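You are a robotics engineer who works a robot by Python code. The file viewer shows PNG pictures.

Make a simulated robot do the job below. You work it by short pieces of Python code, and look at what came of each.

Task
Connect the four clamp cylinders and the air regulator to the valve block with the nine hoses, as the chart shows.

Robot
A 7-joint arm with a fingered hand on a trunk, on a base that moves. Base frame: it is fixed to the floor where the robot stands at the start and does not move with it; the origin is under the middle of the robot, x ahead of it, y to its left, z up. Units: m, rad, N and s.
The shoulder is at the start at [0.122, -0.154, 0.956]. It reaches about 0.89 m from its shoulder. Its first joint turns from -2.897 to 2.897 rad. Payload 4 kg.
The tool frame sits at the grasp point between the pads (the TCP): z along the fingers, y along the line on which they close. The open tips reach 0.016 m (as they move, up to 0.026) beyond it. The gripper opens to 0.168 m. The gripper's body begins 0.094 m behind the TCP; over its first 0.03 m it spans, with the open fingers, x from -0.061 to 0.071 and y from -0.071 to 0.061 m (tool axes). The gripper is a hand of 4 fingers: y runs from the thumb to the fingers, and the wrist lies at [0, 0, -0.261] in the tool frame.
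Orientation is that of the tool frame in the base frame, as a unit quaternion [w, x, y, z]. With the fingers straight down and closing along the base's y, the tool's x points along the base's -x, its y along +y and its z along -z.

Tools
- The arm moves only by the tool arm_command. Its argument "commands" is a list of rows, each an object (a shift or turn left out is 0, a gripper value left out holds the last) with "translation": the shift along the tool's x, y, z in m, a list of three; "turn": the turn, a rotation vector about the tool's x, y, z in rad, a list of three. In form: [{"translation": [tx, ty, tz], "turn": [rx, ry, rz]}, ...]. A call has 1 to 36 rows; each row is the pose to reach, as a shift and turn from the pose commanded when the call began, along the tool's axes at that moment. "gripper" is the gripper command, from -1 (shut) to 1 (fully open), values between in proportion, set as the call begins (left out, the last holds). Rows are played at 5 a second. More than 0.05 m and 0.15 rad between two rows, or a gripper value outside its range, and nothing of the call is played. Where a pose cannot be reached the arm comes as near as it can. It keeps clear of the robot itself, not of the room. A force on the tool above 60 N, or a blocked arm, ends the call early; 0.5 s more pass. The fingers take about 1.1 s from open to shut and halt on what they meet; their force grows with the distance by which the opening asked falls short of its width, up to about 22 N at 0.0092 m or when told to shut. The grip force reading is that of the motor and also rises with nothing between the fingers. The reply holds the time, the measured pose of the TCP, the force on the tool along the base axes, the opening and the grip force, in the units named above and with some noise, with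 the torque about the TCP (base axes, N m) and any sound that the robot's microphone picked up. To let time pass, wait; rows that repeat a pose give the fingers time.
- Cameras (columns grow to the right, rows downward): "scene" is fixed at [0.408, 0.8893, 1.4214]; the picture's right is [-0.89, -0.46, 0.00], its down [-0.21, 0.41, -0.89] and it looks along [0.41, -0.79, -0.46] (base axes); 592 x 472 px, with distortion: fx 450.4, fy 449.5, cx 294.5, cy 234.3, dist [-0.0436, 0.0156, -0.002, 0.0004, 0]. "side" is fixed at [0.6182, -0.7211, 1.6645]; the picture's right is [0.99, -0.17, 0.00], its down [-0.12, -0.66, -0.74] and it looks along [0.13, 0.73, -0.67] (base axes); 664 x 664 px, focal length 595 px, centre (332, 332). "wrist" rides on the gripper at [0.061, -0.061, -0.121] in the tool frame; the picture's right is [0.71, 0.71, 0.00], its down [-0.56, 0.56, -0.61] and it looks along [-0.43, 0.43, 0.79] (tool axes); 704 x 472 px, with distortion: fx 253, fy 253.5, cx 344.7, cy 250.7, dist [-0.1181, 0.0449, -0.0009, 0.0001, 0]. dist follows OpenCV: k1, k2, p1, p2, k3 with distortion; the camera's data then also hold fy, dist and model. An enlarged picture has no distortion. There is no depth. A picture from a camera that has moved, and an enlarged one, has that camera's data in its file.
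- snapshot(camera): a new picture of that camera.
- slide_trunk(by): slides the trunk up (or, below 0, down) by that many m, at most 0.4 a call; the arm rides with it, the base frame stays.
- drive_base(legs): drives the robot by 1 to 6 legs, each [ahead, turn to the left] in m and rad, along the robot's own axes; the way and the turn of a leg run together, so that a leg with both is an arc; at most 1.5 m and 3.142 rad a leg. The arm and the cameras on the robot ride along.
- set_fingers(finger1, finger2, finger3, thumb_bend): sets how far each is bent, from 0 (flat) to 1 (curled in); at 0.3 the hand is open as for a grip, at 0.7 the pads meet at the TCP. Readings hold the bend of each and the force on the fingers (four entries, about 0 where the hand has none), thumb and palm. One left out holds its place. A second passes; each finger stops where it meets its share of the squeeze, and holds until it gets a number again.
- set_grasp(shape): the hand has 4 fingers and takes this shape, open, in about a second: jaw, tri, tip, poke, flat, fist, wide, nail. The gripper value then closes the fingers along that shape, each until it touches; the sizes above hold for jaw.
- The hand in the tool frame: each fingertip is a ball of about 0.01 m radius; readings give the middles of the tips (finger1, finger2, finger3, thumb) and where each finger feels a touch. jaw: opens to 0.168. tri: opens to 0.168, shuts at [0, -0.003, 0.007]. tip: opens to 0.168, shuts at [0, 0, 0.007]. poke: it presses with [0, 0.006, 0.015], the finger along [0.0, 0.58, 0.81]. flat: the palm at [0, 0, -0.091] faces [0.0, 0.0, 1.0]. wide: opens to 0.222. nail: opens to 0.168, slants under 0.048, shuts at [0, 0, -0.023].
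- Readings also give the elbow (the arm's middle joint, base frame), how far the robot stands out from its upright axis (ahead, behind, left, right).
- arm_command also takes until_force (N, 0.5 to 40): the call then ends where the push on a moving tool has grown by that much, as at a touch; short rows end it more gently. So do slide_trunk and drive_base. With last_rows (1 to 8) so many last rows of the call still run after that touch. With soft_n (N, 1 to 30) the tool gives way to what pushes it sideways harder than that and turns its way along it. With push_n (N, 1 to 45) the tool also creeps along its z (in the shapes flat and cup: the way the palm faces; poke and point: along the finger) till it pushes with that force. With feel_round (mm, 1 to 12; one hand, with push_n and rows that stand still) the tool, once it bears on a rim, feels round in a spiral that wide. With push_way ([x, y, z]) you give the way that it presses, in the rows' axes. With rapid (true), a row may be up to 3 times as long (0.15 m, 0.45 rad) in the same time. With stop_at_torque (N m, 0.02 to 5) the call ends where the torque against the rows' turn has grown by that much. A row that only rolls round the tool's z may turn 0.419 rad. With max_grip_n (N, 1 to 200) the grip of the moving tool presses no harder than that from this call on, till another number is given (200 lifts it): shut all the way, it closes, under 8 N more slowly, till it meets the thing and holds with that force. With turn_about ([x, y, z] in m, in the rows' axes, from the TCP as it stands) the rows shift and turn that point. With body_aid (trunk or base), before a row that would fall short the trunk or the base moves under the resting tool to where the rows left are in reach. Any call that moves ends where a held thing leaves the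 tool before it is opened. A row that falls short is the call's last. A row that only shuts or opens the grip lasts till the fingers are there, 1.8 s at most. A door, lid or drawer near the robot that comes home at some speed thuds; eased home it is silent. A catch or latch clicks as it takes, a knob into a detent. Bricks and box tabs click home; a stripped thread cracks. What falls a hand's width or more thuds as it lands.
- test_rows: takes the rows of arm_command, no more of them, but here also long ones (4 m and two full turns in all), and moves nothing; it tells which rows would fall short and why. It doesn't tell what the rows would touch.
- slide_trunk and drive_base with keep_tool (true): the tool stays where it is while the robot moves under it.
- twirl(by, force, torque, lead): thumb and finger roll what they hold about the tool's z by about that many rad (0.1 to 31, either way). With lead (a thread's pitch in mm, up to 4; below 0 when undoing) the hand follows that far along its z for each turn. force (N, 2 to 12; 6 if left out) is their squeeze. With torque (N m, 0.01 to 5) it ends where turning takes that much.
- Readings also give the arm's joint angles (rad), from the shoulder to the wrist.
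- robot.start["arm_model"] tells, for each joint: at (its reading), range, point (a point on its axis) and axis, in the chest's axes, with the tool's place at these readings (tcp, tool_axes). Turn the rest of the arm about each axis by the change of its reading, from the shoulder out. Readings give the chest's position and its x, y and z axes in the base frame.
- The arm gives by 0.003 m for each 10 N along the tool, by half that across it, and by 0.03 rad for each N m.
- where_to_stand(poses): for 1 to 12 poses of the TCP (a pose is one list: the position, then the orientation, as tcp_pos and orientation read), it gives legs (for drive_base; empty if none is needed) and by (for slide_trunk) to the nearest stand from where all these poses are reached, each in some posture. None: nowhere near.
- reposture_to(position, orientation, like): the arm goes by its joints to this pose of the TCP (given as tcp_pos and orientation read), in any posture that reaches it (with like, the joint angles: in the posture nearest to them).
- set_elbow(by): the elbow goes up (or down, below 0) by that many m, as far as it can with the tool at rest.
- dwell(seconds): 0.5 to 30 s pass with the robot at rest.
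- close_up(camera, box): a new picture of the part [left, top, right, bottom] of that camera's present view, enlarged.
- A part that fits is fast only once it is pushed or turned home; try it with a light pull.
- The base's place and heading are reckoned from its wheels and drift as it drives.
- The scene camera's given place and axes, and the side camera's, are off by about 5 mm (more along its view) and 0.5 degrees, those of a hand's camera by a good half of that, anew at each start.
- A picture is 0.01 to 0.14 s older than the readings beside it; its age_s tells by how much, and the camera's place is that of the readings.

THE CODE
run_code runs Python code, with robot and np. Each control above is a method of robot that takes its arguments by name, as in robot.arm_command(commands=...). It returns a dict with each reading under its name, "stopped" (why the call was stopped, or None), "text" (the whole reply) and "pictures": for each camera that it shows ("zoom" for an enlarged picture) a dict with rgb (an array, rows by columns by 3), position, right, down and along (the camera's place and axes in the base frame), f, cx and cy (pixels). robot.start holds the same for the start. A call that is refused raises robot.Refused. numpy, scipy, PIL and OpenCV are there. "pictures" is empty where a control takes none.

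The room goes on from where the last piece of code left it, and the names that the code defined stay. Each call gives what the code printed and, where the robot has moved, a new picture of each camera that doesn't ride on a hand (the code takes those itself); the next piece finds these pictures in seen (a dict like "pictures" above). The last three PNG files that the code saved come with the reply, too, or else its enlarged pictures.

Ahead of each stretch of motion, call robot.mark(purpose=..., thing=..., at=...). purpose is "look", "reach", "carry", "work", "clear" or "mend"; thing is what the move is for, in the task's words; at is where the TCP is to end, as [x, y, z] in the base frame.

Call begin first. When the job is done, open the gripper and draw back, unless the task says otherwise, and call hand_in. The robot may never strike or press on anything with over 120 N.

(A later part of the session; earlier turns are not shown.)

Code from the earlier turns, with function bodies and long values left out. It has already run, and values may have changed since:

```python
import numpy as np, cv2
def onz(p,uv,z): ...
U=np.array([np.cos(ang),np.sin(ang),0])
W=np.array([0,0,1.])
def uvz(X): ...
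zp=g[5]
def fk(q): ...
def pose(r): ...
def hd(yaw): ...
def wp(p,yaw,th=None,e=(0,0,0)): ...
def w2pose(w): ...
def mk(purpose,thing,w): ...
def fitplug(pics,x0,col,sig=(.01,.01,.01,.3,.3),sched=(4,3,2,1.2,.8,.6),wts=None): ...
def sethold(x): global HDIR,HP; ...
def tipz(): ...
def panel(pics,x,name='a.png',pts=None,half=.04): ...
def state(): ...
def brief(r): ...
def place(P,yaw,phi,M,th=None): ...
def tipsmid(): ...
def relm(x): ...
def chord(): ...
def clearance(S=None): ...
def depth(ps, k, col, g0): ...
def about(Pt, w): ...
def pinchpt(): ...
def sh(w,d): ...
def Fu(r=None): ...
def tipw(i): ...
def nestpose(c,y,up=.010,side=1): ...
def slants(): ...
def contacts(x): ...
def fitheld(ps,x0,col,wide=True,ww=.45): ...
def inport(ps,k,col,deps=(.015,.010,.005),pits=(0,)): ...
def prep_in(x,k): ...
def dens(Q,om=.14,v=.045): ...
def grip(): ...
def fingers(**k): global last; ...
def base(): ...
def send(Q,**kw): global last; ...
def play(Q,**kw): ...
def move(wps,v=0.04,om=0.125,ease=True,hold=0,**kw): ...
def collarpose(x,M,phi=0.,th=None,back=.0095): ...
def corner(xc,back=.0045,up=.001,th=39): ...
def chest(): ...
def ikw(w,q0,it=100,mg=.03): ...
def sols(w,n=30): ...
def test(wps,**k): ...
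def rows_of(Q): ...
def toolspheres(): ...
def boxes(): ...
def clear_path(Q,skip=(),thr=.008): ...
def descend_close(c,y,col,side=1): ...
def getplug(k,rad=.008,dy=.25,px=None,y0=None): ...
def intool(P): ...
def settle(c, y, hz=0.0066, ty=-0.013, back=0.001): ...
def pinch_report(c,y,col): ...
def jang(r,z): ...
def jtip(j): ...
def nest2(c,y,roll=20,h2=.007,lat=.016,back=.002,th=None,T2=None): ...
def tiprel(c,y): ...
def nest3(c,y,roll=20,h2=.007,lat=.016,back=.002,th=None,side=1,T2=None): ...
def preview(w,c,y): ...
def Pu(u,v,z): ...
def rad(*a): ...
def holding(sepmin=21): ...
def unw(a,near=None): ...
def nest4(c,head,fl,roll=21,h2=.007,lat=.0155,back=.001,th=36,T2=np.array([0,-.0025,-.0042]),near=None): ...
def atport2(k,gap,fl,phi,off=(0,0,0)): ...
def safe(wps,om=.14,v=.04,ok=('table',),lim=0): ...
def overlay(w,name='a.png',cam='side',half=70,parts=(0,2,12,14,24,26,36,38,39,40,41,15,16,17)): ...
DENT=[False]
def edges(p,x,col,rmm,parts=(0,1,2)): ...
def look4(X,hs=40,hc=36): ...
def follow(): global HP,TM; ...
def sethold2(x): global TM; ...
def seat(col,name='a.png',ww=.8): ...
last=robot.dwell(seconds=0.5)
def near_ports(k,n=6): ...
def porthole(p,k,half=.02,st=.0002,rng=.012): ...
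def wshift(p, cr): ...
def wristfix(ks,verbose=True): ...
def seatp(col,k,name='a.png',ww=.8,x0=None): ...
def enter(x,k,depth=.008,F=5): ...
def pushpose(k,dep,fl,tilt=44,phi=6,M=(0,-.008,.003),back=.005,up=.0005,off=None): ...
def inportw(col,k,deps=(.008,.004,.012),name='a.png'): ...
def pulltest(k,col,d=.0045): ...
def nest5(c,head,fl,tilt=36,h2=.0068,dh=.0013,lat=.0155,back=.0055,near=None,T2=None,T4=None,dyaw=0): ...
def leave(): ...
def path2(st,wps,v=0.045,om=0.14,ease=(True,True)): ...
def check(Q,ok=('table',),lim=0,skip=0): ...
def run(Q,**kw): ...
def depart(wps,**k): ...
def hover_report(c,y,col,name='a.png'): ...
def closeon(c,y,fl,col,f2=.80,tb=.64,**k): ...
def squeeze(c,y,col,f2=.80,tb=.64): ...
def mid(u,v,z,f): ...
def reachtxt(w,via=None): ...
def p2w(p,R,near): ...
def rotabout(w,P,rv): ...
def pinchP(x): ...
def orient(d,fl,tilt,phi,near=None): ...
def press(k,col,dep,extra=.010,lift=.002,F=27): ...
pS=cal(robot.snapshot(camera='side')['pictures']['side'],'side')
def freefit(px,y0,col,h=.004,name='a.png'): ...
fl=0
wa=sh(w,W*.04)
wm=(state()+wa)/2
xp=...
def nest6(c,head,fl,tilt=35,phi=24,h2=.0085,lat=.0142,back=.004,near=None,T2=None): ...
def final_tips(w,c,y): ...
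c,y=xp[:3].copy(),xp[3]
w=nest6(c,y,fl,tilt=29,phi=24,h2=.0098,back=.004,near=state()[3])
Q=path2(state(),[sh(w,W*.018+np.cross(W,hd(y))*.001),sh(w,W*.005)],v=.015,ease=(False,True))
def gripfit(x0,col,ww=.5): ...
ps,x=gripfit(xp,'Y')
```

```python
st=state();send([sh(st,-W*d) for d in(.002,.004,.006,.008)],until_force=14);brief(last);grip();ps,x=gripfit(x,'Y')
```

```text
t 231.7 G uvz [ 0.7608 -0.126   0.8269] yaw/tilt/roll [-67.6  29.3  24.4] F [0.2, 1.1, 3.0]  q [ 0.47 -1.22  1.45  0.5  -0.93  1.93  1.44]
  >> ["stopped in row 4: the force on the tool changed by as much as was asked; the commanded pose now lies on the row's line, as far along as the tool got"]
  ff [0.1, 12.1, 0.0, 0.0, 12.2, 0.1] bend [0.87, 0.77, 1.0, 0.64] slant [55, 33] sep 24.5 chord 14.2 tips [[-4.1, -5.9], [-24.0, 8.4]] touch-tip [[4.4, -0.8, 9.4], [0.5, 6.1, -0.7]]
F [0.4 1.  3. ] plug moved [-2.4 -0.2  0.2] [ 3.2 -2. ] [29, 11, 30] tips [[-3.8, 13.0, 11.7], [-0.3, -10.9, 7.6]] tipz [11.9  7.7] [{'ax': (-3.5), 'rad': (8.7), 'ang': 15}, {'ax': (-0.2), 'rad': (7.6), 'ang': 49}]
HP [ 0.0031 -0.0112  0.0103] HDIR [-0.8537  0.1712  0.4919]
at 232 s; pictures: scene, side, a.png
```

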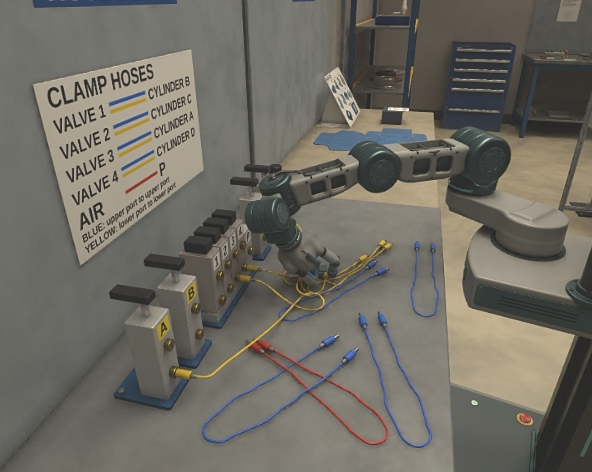

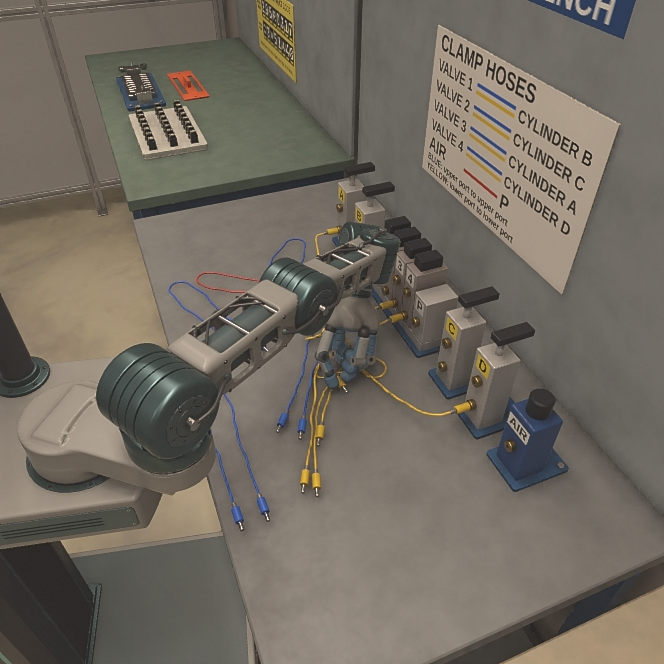

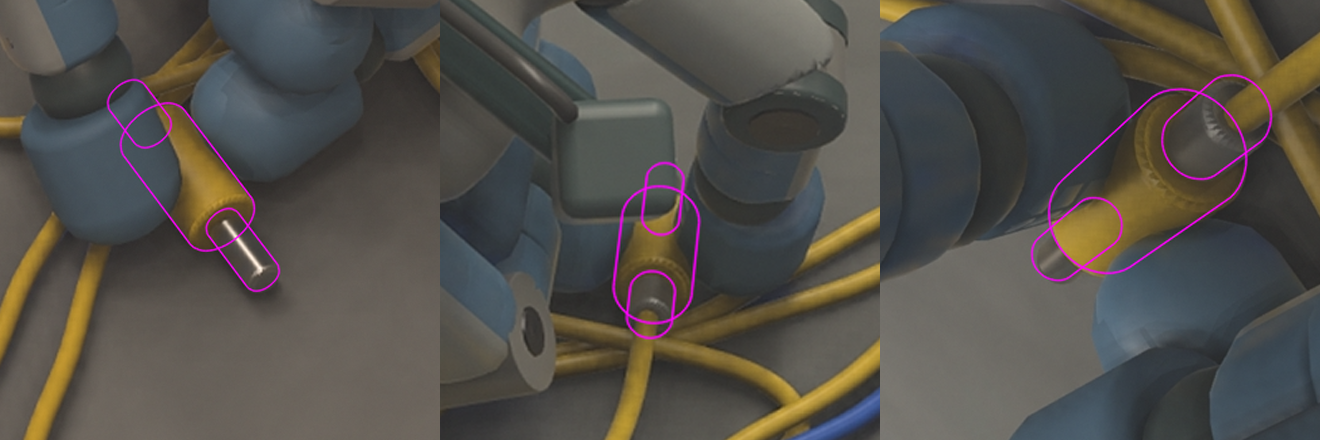

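```python
mk('mend','plug of the third yellow hose',state())
fingers(finger2=.765,thumb_bend=.575)
ps=look4(x[:3],34,30);x,n=fitheld(ps,x,'Y',False,ww=.3);xp=x.copy();c,y=x[:3].copy(),x[3];print(n,uvz(c),np.degrees(x[3:]),tiprel(np.r_[c[:2],zp],y))
w=nest6(c,y,fl,tilt=29,phi=24,h2=.0068,lat=.0145,back=.003,near=state()[3]);print(np.degrees(w[3:6]),uvz(w[:3]-state()[:3])*1e3)
move([w],v=.003,ease=False,until_force=2.5);print('tips',tiprel(np.r_[c[:2],zp],y),last['finger forces'],Fu())
```

```text
ff [0.1, 0.0, 0.0, 0.1, 0.0, 0.0] bend [0.87, 0.76, 1.0, 0.57] slant [52, 31] sep 35.9 chord None tips [[-1.9, -3.3], [-36.4, 6.7]] touch-tip [None, None]
[79, 31, 44] [ 0.7439 -0.1257  0.8272] [-74.1031  -6.0509] [[-3.7, 16.1, 5.2], [-1.3, -19.4, 10.1]]
[-68.5873  29.1415  24.    ] [-1.5809 -0.7169  1.6041]
t 233.6 G uvz [ 0.758  -0.1276  0.8267] yaw/tilt/roll [-68.2  29.2  23.7] F [-0.4, -1.2, 0.5]  q [ 0.49 -1.24  1.44  0.5  -0.93  1.93  1.45]
tips [[-1.6, 14.3, 8.3], [-0.7, -19.9, 13.1]] [0.0, 0.0, 0.0, 0.1, 0.0, 0.0] [-0.6 -1.1  0.5]
at 234 s; pictures: scene, side, 907_zoom.png, 908_zoom.png, 909_zoom.png
```

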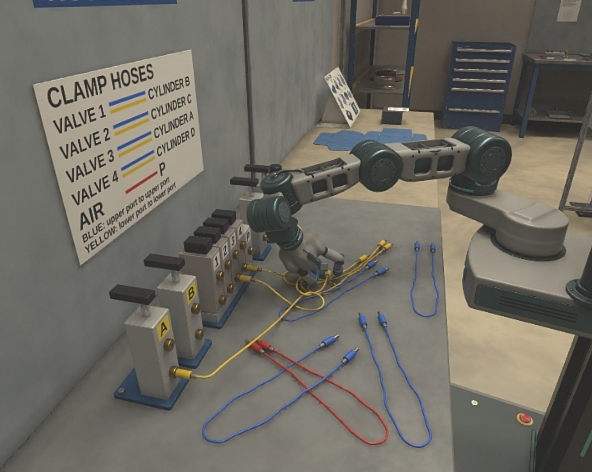

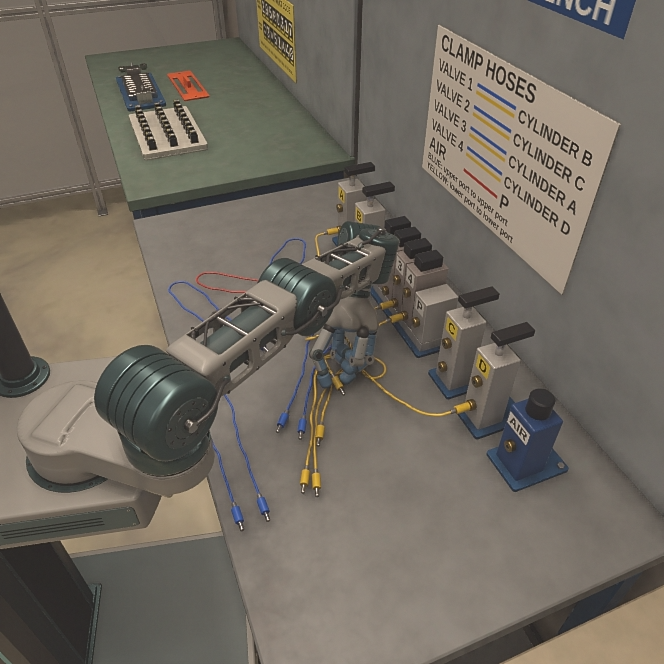

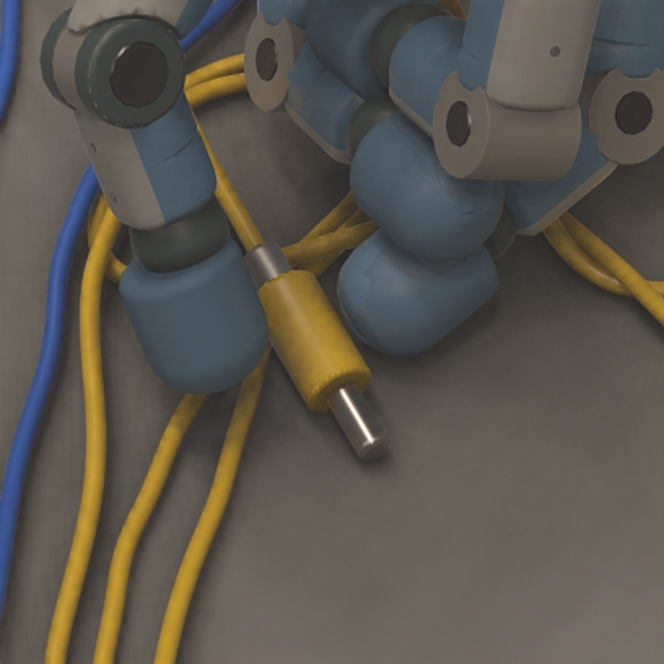

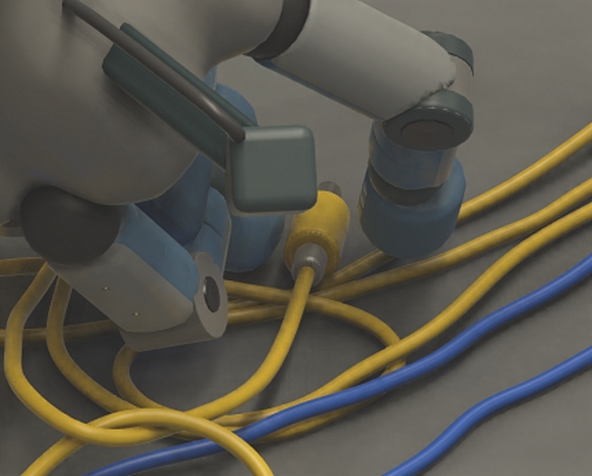

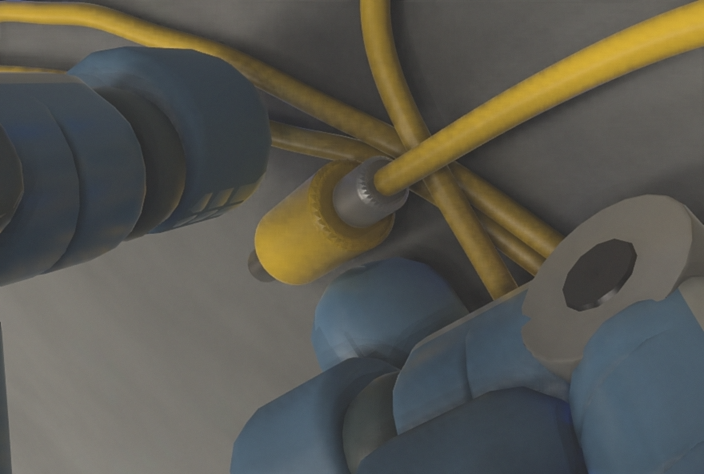

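```python
w=nest6(c,y,fl,tilt=29,phi=28,h2=.006,lat=.0145,back=.003,near=state()[3])
if check([w],lim=-6):
    move([w],v=.003,om=.04,ease=False);print('tips',tiprel(np.r_[c[:2],zp],y),last['finger forces'],Fu())
    fingers(finger2=.772,thumb_bend=.665);ps,x=gripfit(xp,'Y')
```

```text
1 every row is in reach {'table': (-1.1, 0, 12)}
t 234.5 G uvz [ 0.7558 -0.1269  0.8254] yaw/tilt/roll [-67.   28.6  28.2] F [-0.2, 0.6, -0.6]  q [ 0.42 -1.14  1.42  0.56 -0.87  1.92  1.37]
tips [[-3.6, 14.3, 7.5], [-2.0, -20.9, 14.1]] [0.0, 0.1, 0.0, 0.0, 0.0, 0.0] [-0.1  0.6 -0.6]
  ff [0.0, 14.2, 0.0, 0.0, 17.8, 0.0] bend [0.87, 0.75, 1.0, 0.66] slant [48, 33] sep 23.8 chord 13.0 tips [[-0.1, -0.5], [-21.8, 9.3]] touch-tip [[1.8, -2.9, 7.3], [0.8, 6.0, -0.5]]
F [-0.8  0.2  3. ] plug moved [ 4.4 -0.5 -1.2] [ 1.6 -0.1] [31, 20, 21] tips [[-2.1, 11.5, 5.9], [-1.0, -12.2, 7.1]] tipz [5.3 6.5] [{'ax': (-0.6), 'rad': (5.7), 'ang': 6}, {'ax': (-1.1), 'rad': (8.1), 'ang': 35}]
HP [ 0.0018 -0.0077  0.01  ] HDIR [-0.873   0.1397  0.4674]
at 238 s; pictures: scene, side, a.png
```

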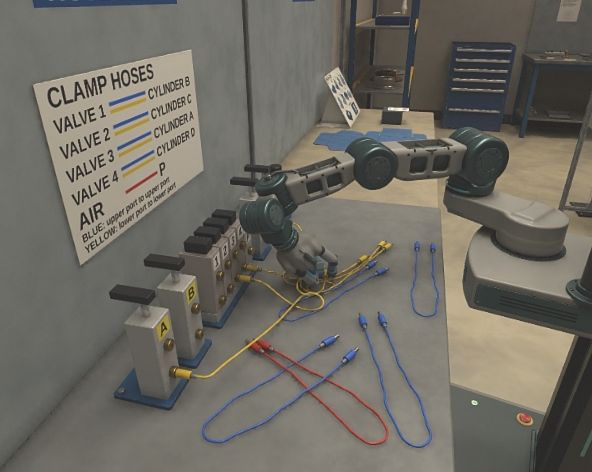

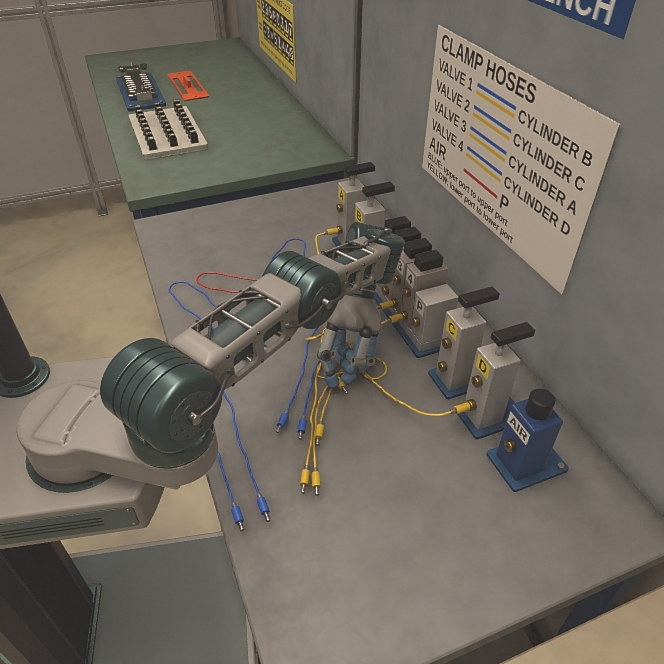

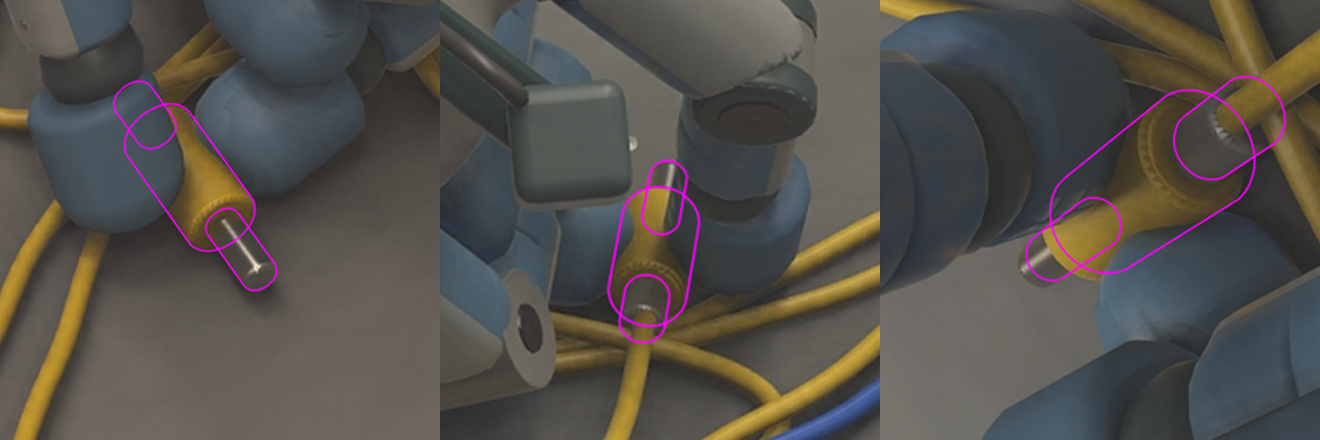

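```python
def bestphi(k,fl,cands,dep=.008,skip=()):
    out=[]
    for ph in cands:
        w=atport2(k,-dep,fl,ph);cp=clear_path([w],thr=.006,skip=('port '+k,)+tuple(skip));m=min([v[0] for v in cp.values()]+[6]);out.append((m,ph));print(ph,np.degrees(w[3:5]).round(1),{a:(v[0],v[4]) for a,v in cp.items()})
    return max(out)[1]
k='2l';PHI=bestphi(k,fl,(8,12,15,18,22))
we=atport2(k,.013,fl,PHI);wa=sh(we,-U*.035+W*.01);st=state();pre=[sh(st,W*.004),sh(st,W*.014)]
Q=pre+path2(pre[-1],[mid(.76,-.11,.885,.1),mid(.785,.0,.90,.65),wa,we],v=.03,om=.125)
print(PHI,check(Q,skip=2),reachtxt(atport2(k,-.01,fl,PHI),Q[::3]))
```

```text
8 [ 7.8 28.9] {'port 2u': (-2.0, 26), 'plug 3l': (5.3, 37)}
12 [ 9.7 29.1] {'port 2u': (0.1, 26)}
15 [11.2 29.2] {'port 1u': (4.3, 26), 'port 2u': (2.0, 26)}
18 [12.6 29.2] {'port 1u': (2.2, 26), 'port 2u': (4.2, 26)}
22 [14.6 29.1] {'port 1u': (-0.3, 26)}
17 would fall short: row 7, 8, 9, 10, 11, 12, 13, 14, 15, 16, 17 (row 7: joint 6 at its end (1 is at the shoulder); short by 0.009 m and 0.07 rad; another posture of the arm reaches the last pose; with body_aid the robot looks for a place from which the rows are in reach) {}
18 False would fall short: row 3, 4, 5, 6, 7 (row 3: joint 6 at its end (1 is at the shoulder); short by 0.008 m and 0.052 rad; another posture of the arm reaches the last pose; with body_aid the robot looks for a place from which the rows
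at 243 s; pictures: scene, side
```

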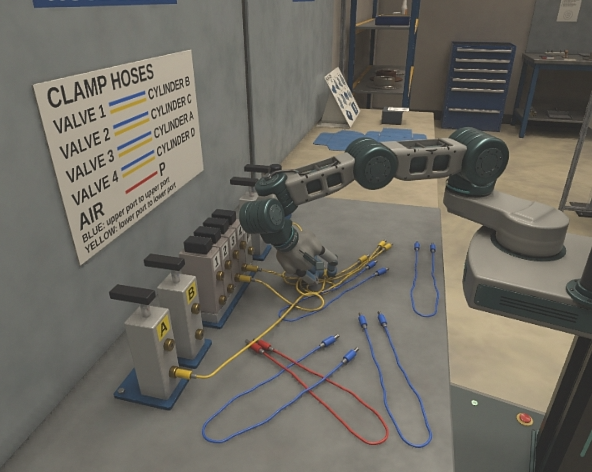

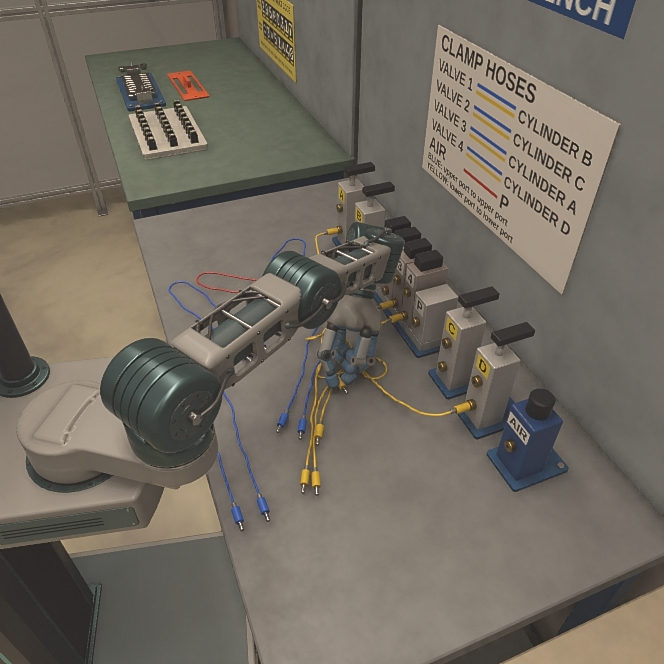

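```python
print([ (j['range']) for j in robot.start['arm_model']['joints']] if 'joints' in robot.start['arm_model'] else robot.start['arm_model'].keys())
PHI=17;we=atport2(k,.013,fl,PHI);wa=sh(we,-U*.035+W*.01)
for nm,ws in {'upright':[wp(Pu(.76,-.11,.885),*rad(-62,22),(np.radians(10),0,0)),wp(Pu(.785,0,.90),*rad(-20,20),(np.radians(0),0,0))],
 'fwd':[wp(Pu(.78,-.11,.885),*rad(-55,25),(np.radians(12),0,0)),wp(Pu(.81,-.04,.91),*rad(0,27),(np.radians(0),0,0))],
 'neg':[wp(Pu(.76,-.11,.885),*rad(-55,22),(np.radians(5),0,0)),wp(Pu(.78,-.03,.91),*rad(0,25),(np.radians(-12),0,0))]}.items():
    Q=pre+path2(pre[-1],ws+[wa,we],v=.03,om=.125);print(nm);check(Q+[atport2(k,-.01,fl,PHI)],skip=2)
```

```text
dict_keys(['at', 'range', 'point', 'axis', 'slides', 'tcp', 'tool_axes'])
upright
20 would fall short: row 13, 14, 15, 16, 17, 18, 19, 20 (row 13: joint 4, 5 at its end (1 is at the shoulder); short by 0.014 m and 0.105 rad; another posture of the arm reaches the last pose; with body_aid the robot looks for a place from which the rows are in reach) {'valves': (5.2, 19, 26), 'port 1u': (1.7, 19, 26), 'port 2u': (2.3, 19, 26), 'port 2l': (7.8, 19, 12), 'plug 3l': (7.8, 19, 37)}
fwd
21 would fall short: row 12, 13, 14, 15, 16, 17, 18, 19, 20, 21 (row 12: joint 4, 5, 6 at its end (1 is at the shoulder); short by 0.009 m and 0.122 rad; another posture of the arm reaches the last pose; with body_aid the robot looks for a place from which the rows are in reach) {'valves': (5.2, 20, 26), 'port 1u': (1.7, 20, 26), 'port 2u': (2.3, 20, 26), 'port 2l': (7.8, 20, 12), 'plug 3l': (7.8, 20, 37)}
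neg
22 would fall short: row 11, 12, 13, 14, 15, 16, 17, 18, 19, 20, 21, 22 (row 11: joint 4, 5, 6 at its end (1 is at the shoulder); short by 0.009 m and 0.157 rad; another posture of the arm reaches the last pose; with body_aid the robot looks for a place from which the rows are in reach) {'valves': (5.2, 21, 26), 'port 1u': (1.7, 21, 26), 'port 2u': (2.3, 21, 26), 'port 2l': (7.8, 21, 12), 'plug 3l': (7.8, 21, 37)}
at 243 s; pictures: scene, side
```

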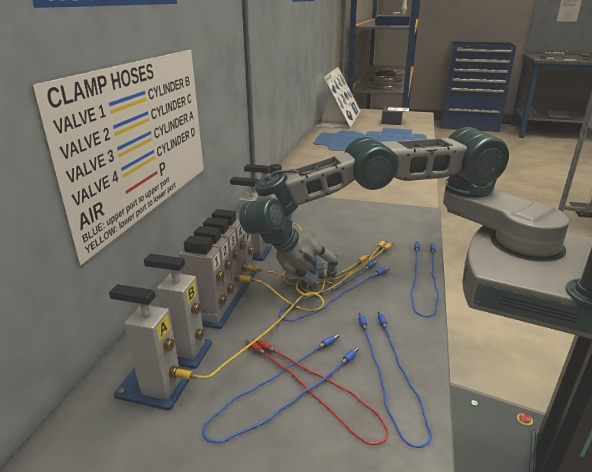

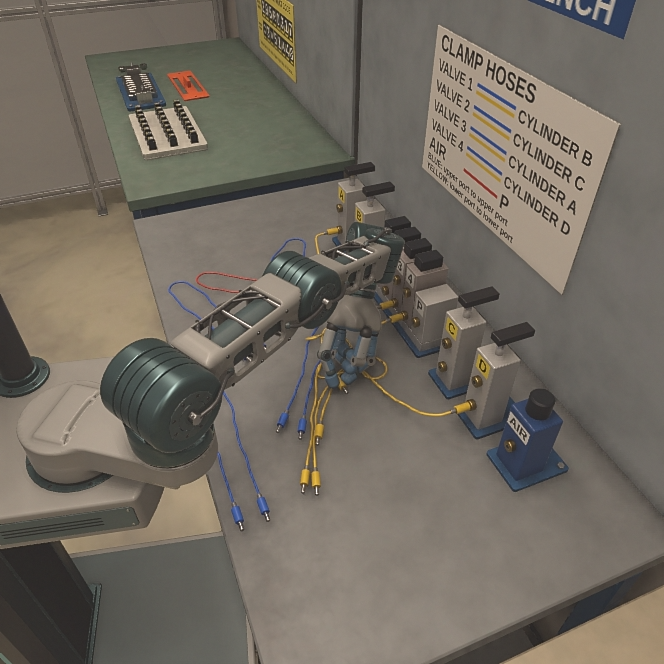

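```python
am=robot.start['arm_model'];print(np.round(am['range'],2).tolist());print(np.round(am['axis'],2).tolist());print(np.round(am['point'],3).tolist(),am['at'])
for nm,w_ in [('now',state()),('lifted',sh(state(),W*.05)),('port',we)]:
    S_=sols(w_,60);S_=S_[np.argsort(S_[:,0])];print(nm);print(S_[::max(1,len(S_)//12)].round(2))
```

```text
[[-2.86, 2.86], [-2.36, 2.36], [-1.47, 2.06], [0.03, 2.57], [-1.47, 1.47], [-2.01, 2.01], [-3.0, 3.0]]
[[0.0, -0.0, -1.0], [0.0, -0.0, -1.0], [0.43, 0.9, -0.0], [0.43, 0.9, -0.0], [-0.26, 0.13, -0.96], [0.43, 0.9, 0.0], [0.0, 0.0, -1.0]]
[[0.06, 0.0, -0.16], [0.122, -0.154, -0.08], [0.122, -0.154, 0.0], [0.151, -0.168, 0.263], [0.343, -0.259, 0.235], [0.408, -0.29, 0.213], [0.408, -0.29, 0.143]] [1.1856, -0.73932, -0.01536, 1.88408, -0.00017, 1.27304, -2.01725]
now
[[-1.18  0.66  1.3   0.91  1.44  1.19 -1.08]
 [-1.    0.45  1.08  1.32  1.02  1.14 -0.61]
 [-0.91  0.33  1.03  1.4   0.95  1.14 -0.51]
 [-0.85  0.25  1.01  1.44  0.91  1.14 -0.45]
 [-0.83  0.23  1.    1.46  0.9   1.14 -0.44]
 [-0.66  0.01  0.97  1.52  0.83  1.16 -0.32]
 [-0.46 -0.26  0.96  1.53  0.78  1.2  -0.22]
 [-0.37 -0.39  0.97  1.51  0.77  1.22 -0.18]
 [-0.18 -0.65  1.01  1.42  0.8   1.29 -0.17]
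 [-0.15 -0.69  1.02  1.4   0.81  1.3  -0.18]
 [-0.12 -0.72  1.03  1.38  0.83  1.32 -0.19]
 [-0.06 -0.81  1.07  1.31  0.89  1.35 -0.23]
 [ 0.   -0.92  1.23  1.05  1.34  1.42 -0.66]
 [ 0.44 -1.17  1.43  0.54 -0.83  1.93  1.32]]
lifted
[[-1.06  0.5   1.1   1.12  1.44  1.21 -1.05]
 [-0.89  0.29  0.95  1.38  1.17  1.21 -0.72]
 [-0.81  0.18  0.92  1.44  1.1   1.21 -0.63]
 [-0.74  0.09  0.9   1.47  1.07  1.22 -0.58]
 [-0.67 -0.    0.88  1.5   1.03  1.23 -0.53]
 [-0.58 -0.12  0.87  1.51  1.01  1.25 -0.47]
 [-0.52 -0.21  0.87  1.51  1.    1.26 -0.45]
 [-0.42 -0.36  0.88  1.5   1.    1.29 -0.42]
 [-0.33 -0.47  0.9   1.47  1.02  1.32 -0.42]
 [-0.27 -0.55  0.91  1.43  1.05  1.34 -0.43]
 [-0.26 -0.58  0.92  1.42  1.07  1.35 -0.44]
 [-0.24 -0.61  0.93  1.4   1.09  1.35 -0.46]
 [-0.17 -0.69  0.98  1.33  1.2   1.38 -0.56]
 [ 0.17 -0.82  1.18  0.91 -1.24  1.89  1.69]]
port
[[-2.11  1.47  1.4   0.35  0.78  0.87 -1.82]
 [-1.81  1.17  0.96  1.21  0.56  0.54 -1.48]
 [-1.49  0.79  0.79  1.54  0.55  0.43 -1.35]
 [-1.46  0.75  0.78  1.56  0.55  0.42 -1.34]
 [-1.34  0.59  0.74  1.65  0.55  0.4  -1.29]
 [-0.9  -0.03  0.67  1.79  0.61  0.41 -1.12]
 [-0.61 -0.45  0.69  1.75  0.66  0.48 -1.04]
 [-0.42 -0.7   0.73  1.67  0.69  0.54 -1.02]
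 [-0.29 -0.88  0.78  1.58  0.72  0.59 -1.03]
 [-0.21 -0.97  0.81  1.52  0.74  0.62 -1.04]
 [-0.17 -1.03  0.84  1.48  0.76  0.64 -1.05]
 [-0.14 -1.06  0.85  1.46  0.76  0.65 -1.05]
 [ 0.2  -1.46  1.11  0.96  0.96  0.83 -1.27]
 [ 0.27 -1.54  1.31  0.55  1.18  0.94 -1.54]]
at 243 s; pictures: none, as the robot has not moved
```

```python
def q2w(q,near):
    t,R,_,_=fk(q);cp,cR=chest();return p2w(cp+cR@t,cR@R,near)
qn=np.array(last['joint angles']);print(uvz(q2w(qn,state()[3])[:3]-state()[:3])*1e3)
wl=sh(state(),W*.045);wl[5]=np.radians(22);ql,ok=ikw(wl,qn);print(ql.round(2),ok)
wb=sh(we,-U*.06+W*.025);S_=sols(wb,40);S_=S_[np.argsort(S_[:,0])]
for qe in [S_[np.argmin(abs(S_[:,0]-a))] for a in(-.7,-.3,0,.2)]:
    print('end',qe.round(2))
    for f in np.linspace(0,1,9)[1:-1]:
        w_=q2w(ql+(qe-ql)*f,-.5);print('   ',uvz(w_[:3]).round(3),np.degrees(w_[3:6]).round(0))
```

```text
[-0.8235  1.8486 -0.7122]
[ 0.55 -1.31  1.3   0.6  -0.93  1.94  1.43] True
end [-0.89 -0.16  0.47  2.03  0.64  0.43 -1.  ]
    [ 0.749 -0.062  0.864] [-62.  17.  27.]
    [ 0.749 -0.002  0.856] [-57.   7.  26.]
    [0.757 0.047 0.848] [-52.   0.  21.]
    [0.77  0.081 0.841] [-44.  -2.  14.]
    [0.786 0.097 0.838] [-34.   1.   8.]
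    [0.802 0.095 0.844] [-22.   9.   4.]
    [0.814 0.08  0.863] [-7. 20.  6.]
end [-0.31 -0.97  0.6   1.81  0.74  0.61 -0.9 ]
    [ 0.738 -0.066  0.864] [-61.  19.  27.]
    [ 0.728 -0.012  0.856] [-56.  10.  26.]
    [0.728 0.032 0.847] [-50.   4.  23.]
    [0.735 0.062 0.84 ] [-42.   1.  17.]
    [0.751 0.077 0.837] [-32.   4.  11.]
    [0.772 0.079 0.843] [-20.  10.   7.]
    [0.796 0.07  0.863] [-6. 20.  8.]
end [ 0.03 -1.39  0.77  1.5   0.84  0.74 -0.99]
    [ 0.736 -0.069  0.863] [-61.  19.  26.]
    [ 0.726 -0.018  0.853] [-55.  10.  26.]
    [0.724 0.024 0.844] [-48.   4.  22.]
    [0.732 0.054 0.837] [-40.   2.  16.]
    [0.748 0.07  0.835] [-30.   4.  11.]
    [0.77  0.075 0.842] [-18.  11.   7.]
    [0.796 0.068 0.862] [-5. 20.  9.]
end [ 0.25 -1.62  0.93  1.21  0.95  0.84 -1.13]
    [ 0.738 -0.071  0.861] [-60.  19.  26.]
    [ 0.728 -0.021  0.851] [-54.  10.  25.]
    [0.729 0.02  0.841] [-47.   5.  21.]
    [0.739 0.051 0.834] [-38.   2.  15.]
    [0.756 0.069 0.833] [-28.   5.   9.]
    [0.777 0.075 0.842] [-17.  11.   6.]
    [0.8   0.069 0.863] [-4. 20.  8.]
at 243 s; pictures: none, as the robot has not moved
```

```python
def jointpath(qa,qb,bump=.05,n=7,near=-.5):
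    return [sh(q2w(qa+(qb-qa)*f,near),W*bump*np.sin(np.pi*f)) for f in np.linspace(0,1,n+2)[1:-1]]
for a in (.1,-.3):
  for bump in (.055,):
    qe=S_[np.argmin(abs(S_[:,0]-a))];ws=[wl]+jointpath(ql,qe,bump,5)+[wb,wa,we]
    Q=pre+path2(pre[-1],ws,v=.035,om=.13);print(a,bump);check(Q+[atport2(k,-.01,fl,PHI)],skip=2)
```

```text
0.1 0.055
22 every row is in reach {'valves': (5.2, 21, 26), 'port 1u': (1.7, 21, 26), 'port 2u': (2.3, 21, 26), 'port 2l': (7.8, 21, 12), 'plug 3l': (7.8, 21, 37)}
-0.3 0.055
22 every row is in reach {'valves': (5.2, 21, 26), 'port 1u': (1.7, 21, 26), 'port 2u': (2.3, 21, 26), 'port 2l': (7.8, 21, 12), 'plug 3l': (7.8, 21, 37)}
at 243 s; pictures: scene, side
```

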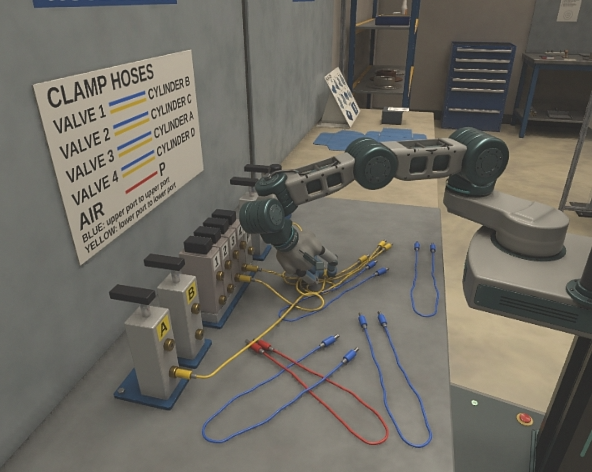

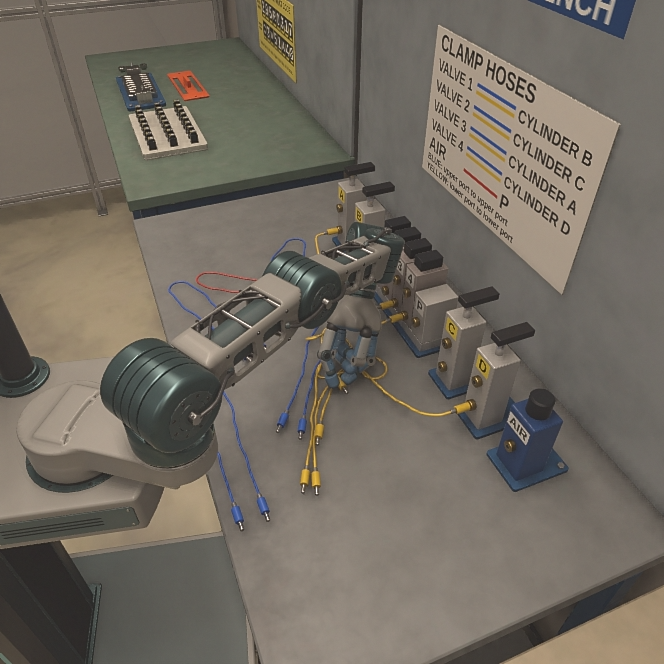

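```python
r_=robot.snapshot(camera='wrist');print(r_['time'],r_['finger forces'],r_['fingertips'],r_['ft_force'])
if 'fingertips' in r_: last={**last,**{a:r_[a] for a in r_ if a not in('pictures','text','stopped')}}
grip();mk('carry','yellow hose plug to valve 2 lower port',we)
if holding(22.5):
    run(Q);grip()
    if holding(18): ps,x=seatp('Y',k)
```

```text
Traceback (most recent call last):
  File "code161", line 2, in <module>
    r_=robot.snapshot(camera='wrist');print(r_['time'],r_['finger forces'],r_['fingertips'],r_['ft_force'])
                                            ~~^^^^^^^^
KeyError: 'time'
at 243 s; pictures: none, as the robot has not moved
```

```python
x_old=x.copy();ps,x=gripfit(x,'Y')
mk('carry','yellow hose plug to valve 2 lower port',we)
if np.linalg.norm(x[:3]-x_old[:3])<.003:
    run(Q);grip()
    if holding(18): ps,x=seatp('Y',k)
```

```text
F [-0.8  0.2  3. ] plug moved [ 0.7 -0.1  0. ] [ 0.7 -1. ] [29, 22, 22] tips [[-2.1, 10.9, 5.9], [-1.3, -12.9, 7.1]] tipz [5.3 6.5] [{'ax': (-0.7), 'rad': (5.0), 'ang': 7}, {'ax': (-1.4), 'rad': (8.6), 'ang': 32}]
HP [ 0.0016 -0.0071  0.0098] HDIR [-0.8662  0.1573  0.4742]
t 244.2 G uvz [ 0.7568 -0.1257  0.8475] yaw/tilt/roll [-67.2  28.   27.1] F [-0.2, 0.8, 0.0]  q [ 0.45 -1.19  1.34  0.62 -0.86  1.91  1.36]
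  >> ['stopped in row 4: the held thing left the tool; the commanded pose is now the measured one']
  ff [0.1, 0.0, 0.0, 0.1, 0.0, 0.0] bend [0.87, 0.76, 1.0, 0.66] slant [50, 37] sep 17.5 chord None tips [[-2.6, -2.1], [-17.8, 6.6]] touch-tip [None, None]
at 244 s; pictures: scene, side, a.png
```

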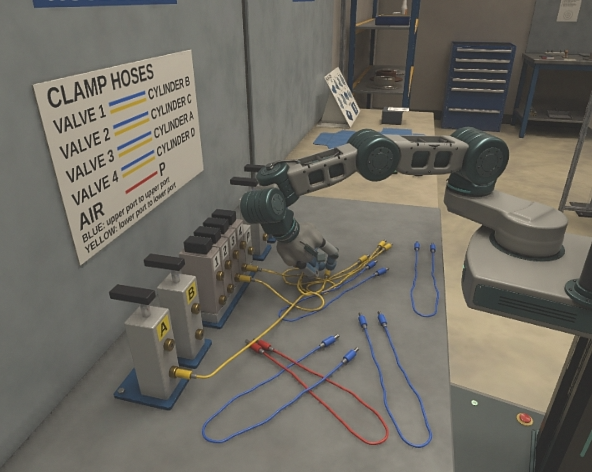

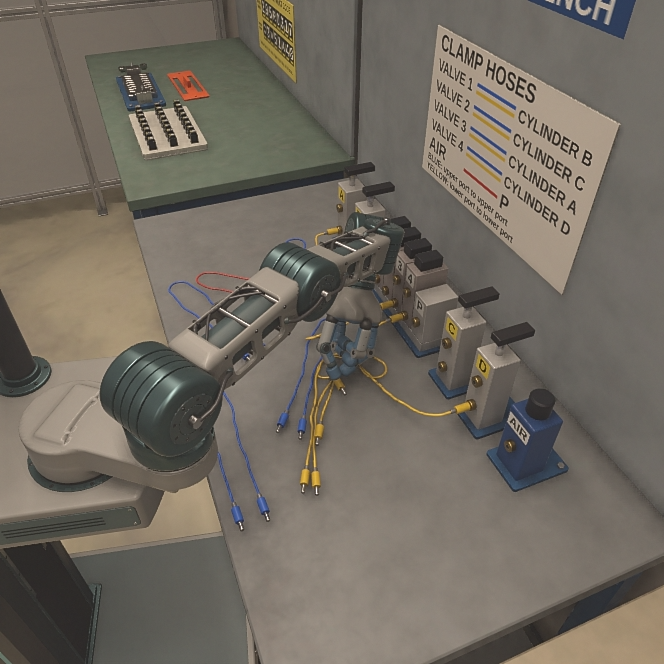

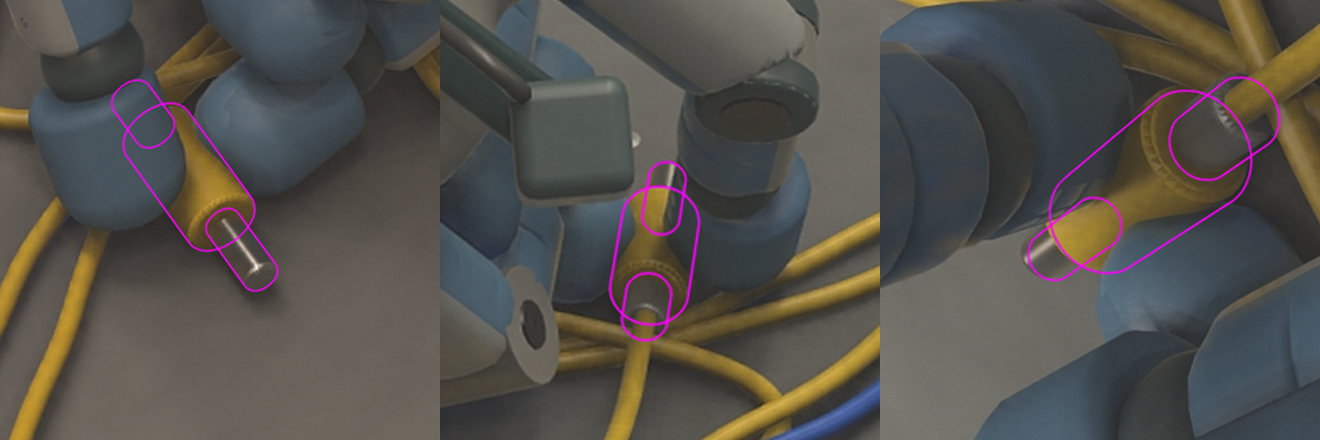

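```python
fingers(finger2=.775,thumb_bend=.575)
ps=look4(x[:3],34,30);res=[fitplug(ps,x+[a,b,0,dy,0],'Y',sig=(.006,.006,.002,.3,.1),wts=[1,1,.4]) for a,b in[(0,0),(.004,0),(-.004,0)] for dy in(0,.15,-.15)]
xp,n=max(res,key=lambda t:sum(t[1]));c,y=xp[:3].copy(),xp[3];print(uvz(c),np.degrees(xp[3:]).round(1),n);panel(ps,xp,half=.05)
```

```text
ff [0.1, 0.1, 0.0, 0.0, 0.1, 0.0] bend [0.87, 0.76, 1.0, 0.57] slant [53, 31] sep 35.9 chord None tips [[-2.6, -4.7], [-36.6, 6.7]] touch-tip [None, None]
[ 0.7458 -0.1268  0.8275] [-72.5  -8. ] [100, 51, 60]
at 245 s; pictures: scene, side, a.png
```

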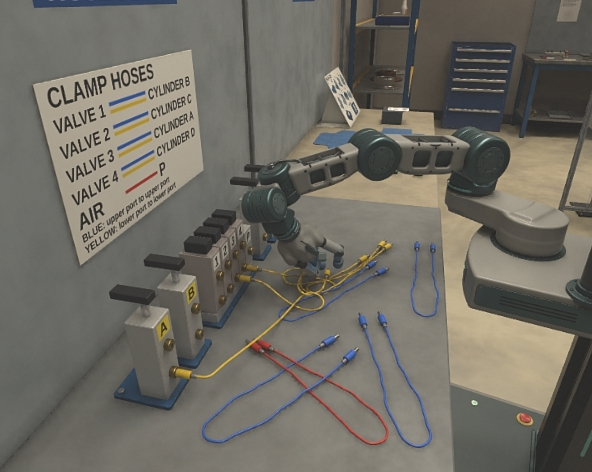

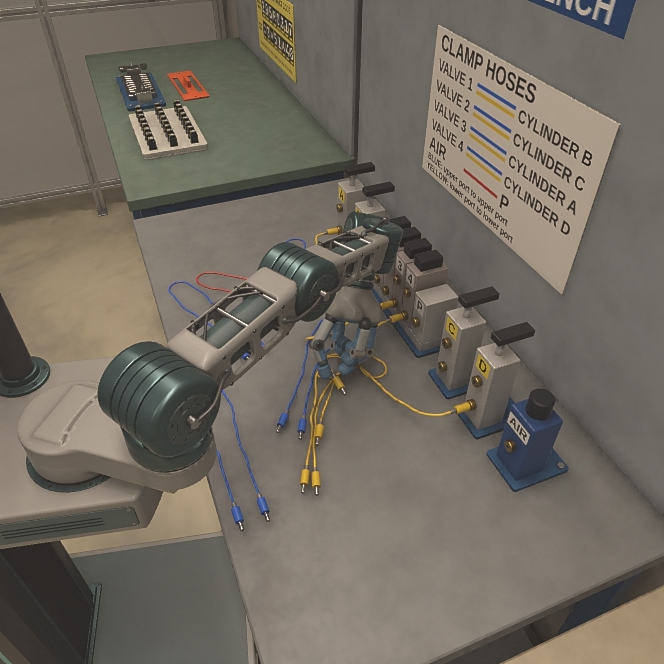

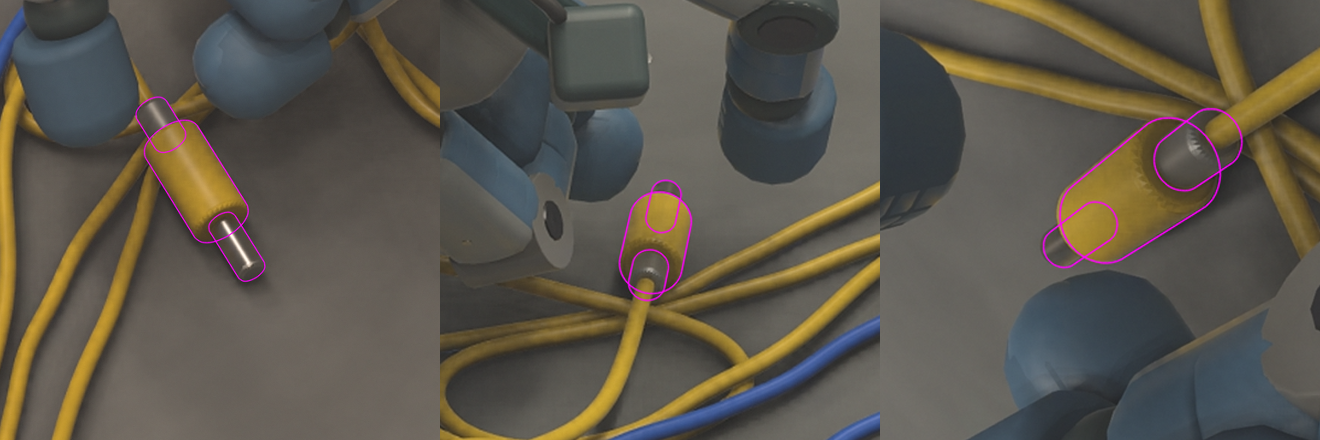

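```python
w=nest6(c,y,fl,tilt=32,phi=24,h2=.0065,lat=.0195,back=.003,near=state()[3]);preview(w,np.r_[c[:2],zp],y)
Q=path2(state(),[sh(w,W*.012),sh(w,W*.004)],v=.012,ease=(False,True))
mk('mend','plug of the third yellow hose',w)
if check(Q+[w],lim=-6):
    run(Q);move([w],v=.004,ease=False,until_force=2.5);print('tips',tiprel(np.r_[c[:2],zp],y),last['finger forces'],Fu())
    fingers(thumb_bend=.63);ps,x=gripfit(xp,'Y')
```

```text
tips [[-3.0, 19.5, 6.5], [-0.0, -16.1, 9.8]] knuckles [[-57.0, 30.0, 11.0], [-16.0, 77.0, 18.0], [8.0, 38.0, 53.0], [-31.0, -27.0, 61.0]] low -0.1 12
5 every row is in reach {'table': (-0.1, 4, 12)}
t 246.3 G uvz [ 0.7645 -0.129   0.8273] yaw/tilt/roll [-66.   31.9  24.1] F [-0.5, 1.0, -0.1]  q [ 0.45 -1.21  1.47  0.46 -0.95  1.99  1.46]
t 246.9 G uvz [ 0.7645 -0.1289  0.8246] yaw/tilt/roll [-66.   31.9  24.1] F [0.3, -0.3, -0.2]  q [ 0.44 -1.2   1.49  0.44 -0.95  1.98  1.46]
tips [[-3.0, 20.1, 7.5], [-0.1, -15.5, 10.9]] [0.1, 0.1, 0.0, 0.0, 0.1, 0.1] [ 0.2 -0.4 -0.2]
  ff [0.0, 11.3, 0.0, 0.1, 11.2, 0.1] bend [0.87, 0.76, 1.0, 0.63] slant [50, 35] sep 25.1 chord 12.5 tips [[-0.6, -1.9], [-24.1, 6.9]] touch-tip [[0.4, -5.5, 5.3], [0.7, 6.1, 0.3]]
F [-0.3  0.3  2. ] plug moved [ 8.2 -0.  -1.2] [ 4.4 -0.9] [34, 16, 50] tips [[-2.5, 12.9, 4.8], [-2.5, -12.2, 6.0]] tipz [4.3 5.6] [{'ax': (-1.2), 'rad': (6.2), 'ang': 22}, {'ax': (-1.9), 'rad': (7.4), 'ang': 26}]
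HP [ 0.0008 -0.0104  0.0081] HDIR [-0.8395  0.185   0.5109]
at 248 s; pictures: scene, side, a.png
```

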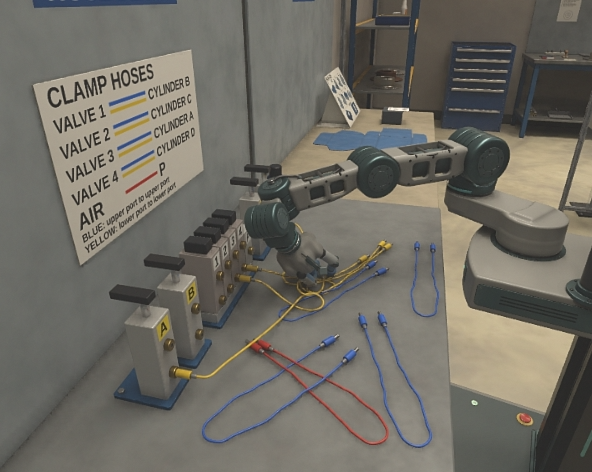

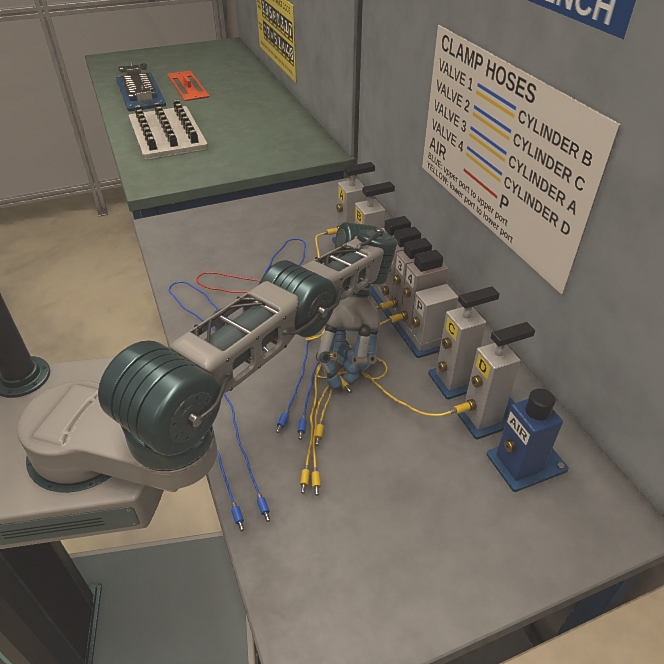

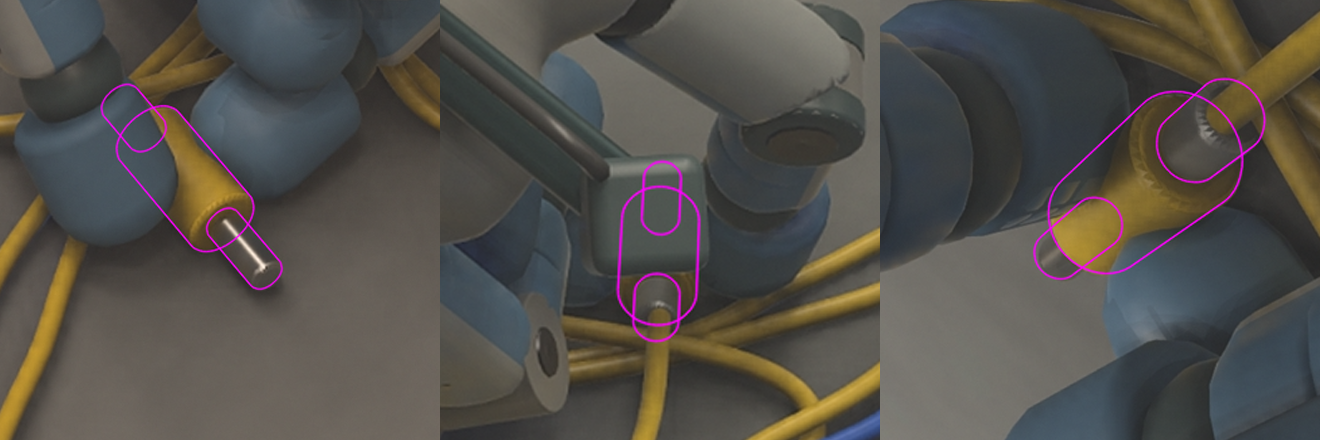

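```python
fingers(finger2=.83);ps,x=gripfit(x,'Y')
```

```text
ff [0.1, 5.4, 0.0, 0.0, 5.6, 0.0] bend [0.87, 0.77, 1.0, 0.63] slant [54, 33] sep 26.4 chord 13.7 tips [[-4.1, -4.8], [-27.2, 7.9]] touch-tip [[2.4, -2.3, 8.2], [0.2, 7.5, -1.7]]
F [ 0.  -0.   1.6] plug moved [-1.7  0.2  0.4] [ 0.7 -3. ] [33, 16, 50] tips [[-3.7, 12.6, 7.5], [-2.2, -13.7, 5.5]] tipz [7.4 5.3] [{'ax': (-2.2), 'rad': (7.2), 'ang': 5}, {'ax': (-2.0), 'rad': (7.3), 'ang': 33}]
HP [ 0.001  -0.0123  0.0078] HDIR [-0.8195  0.2102  0.5332]
at 250 s; pictures: scene, side, a.png
```

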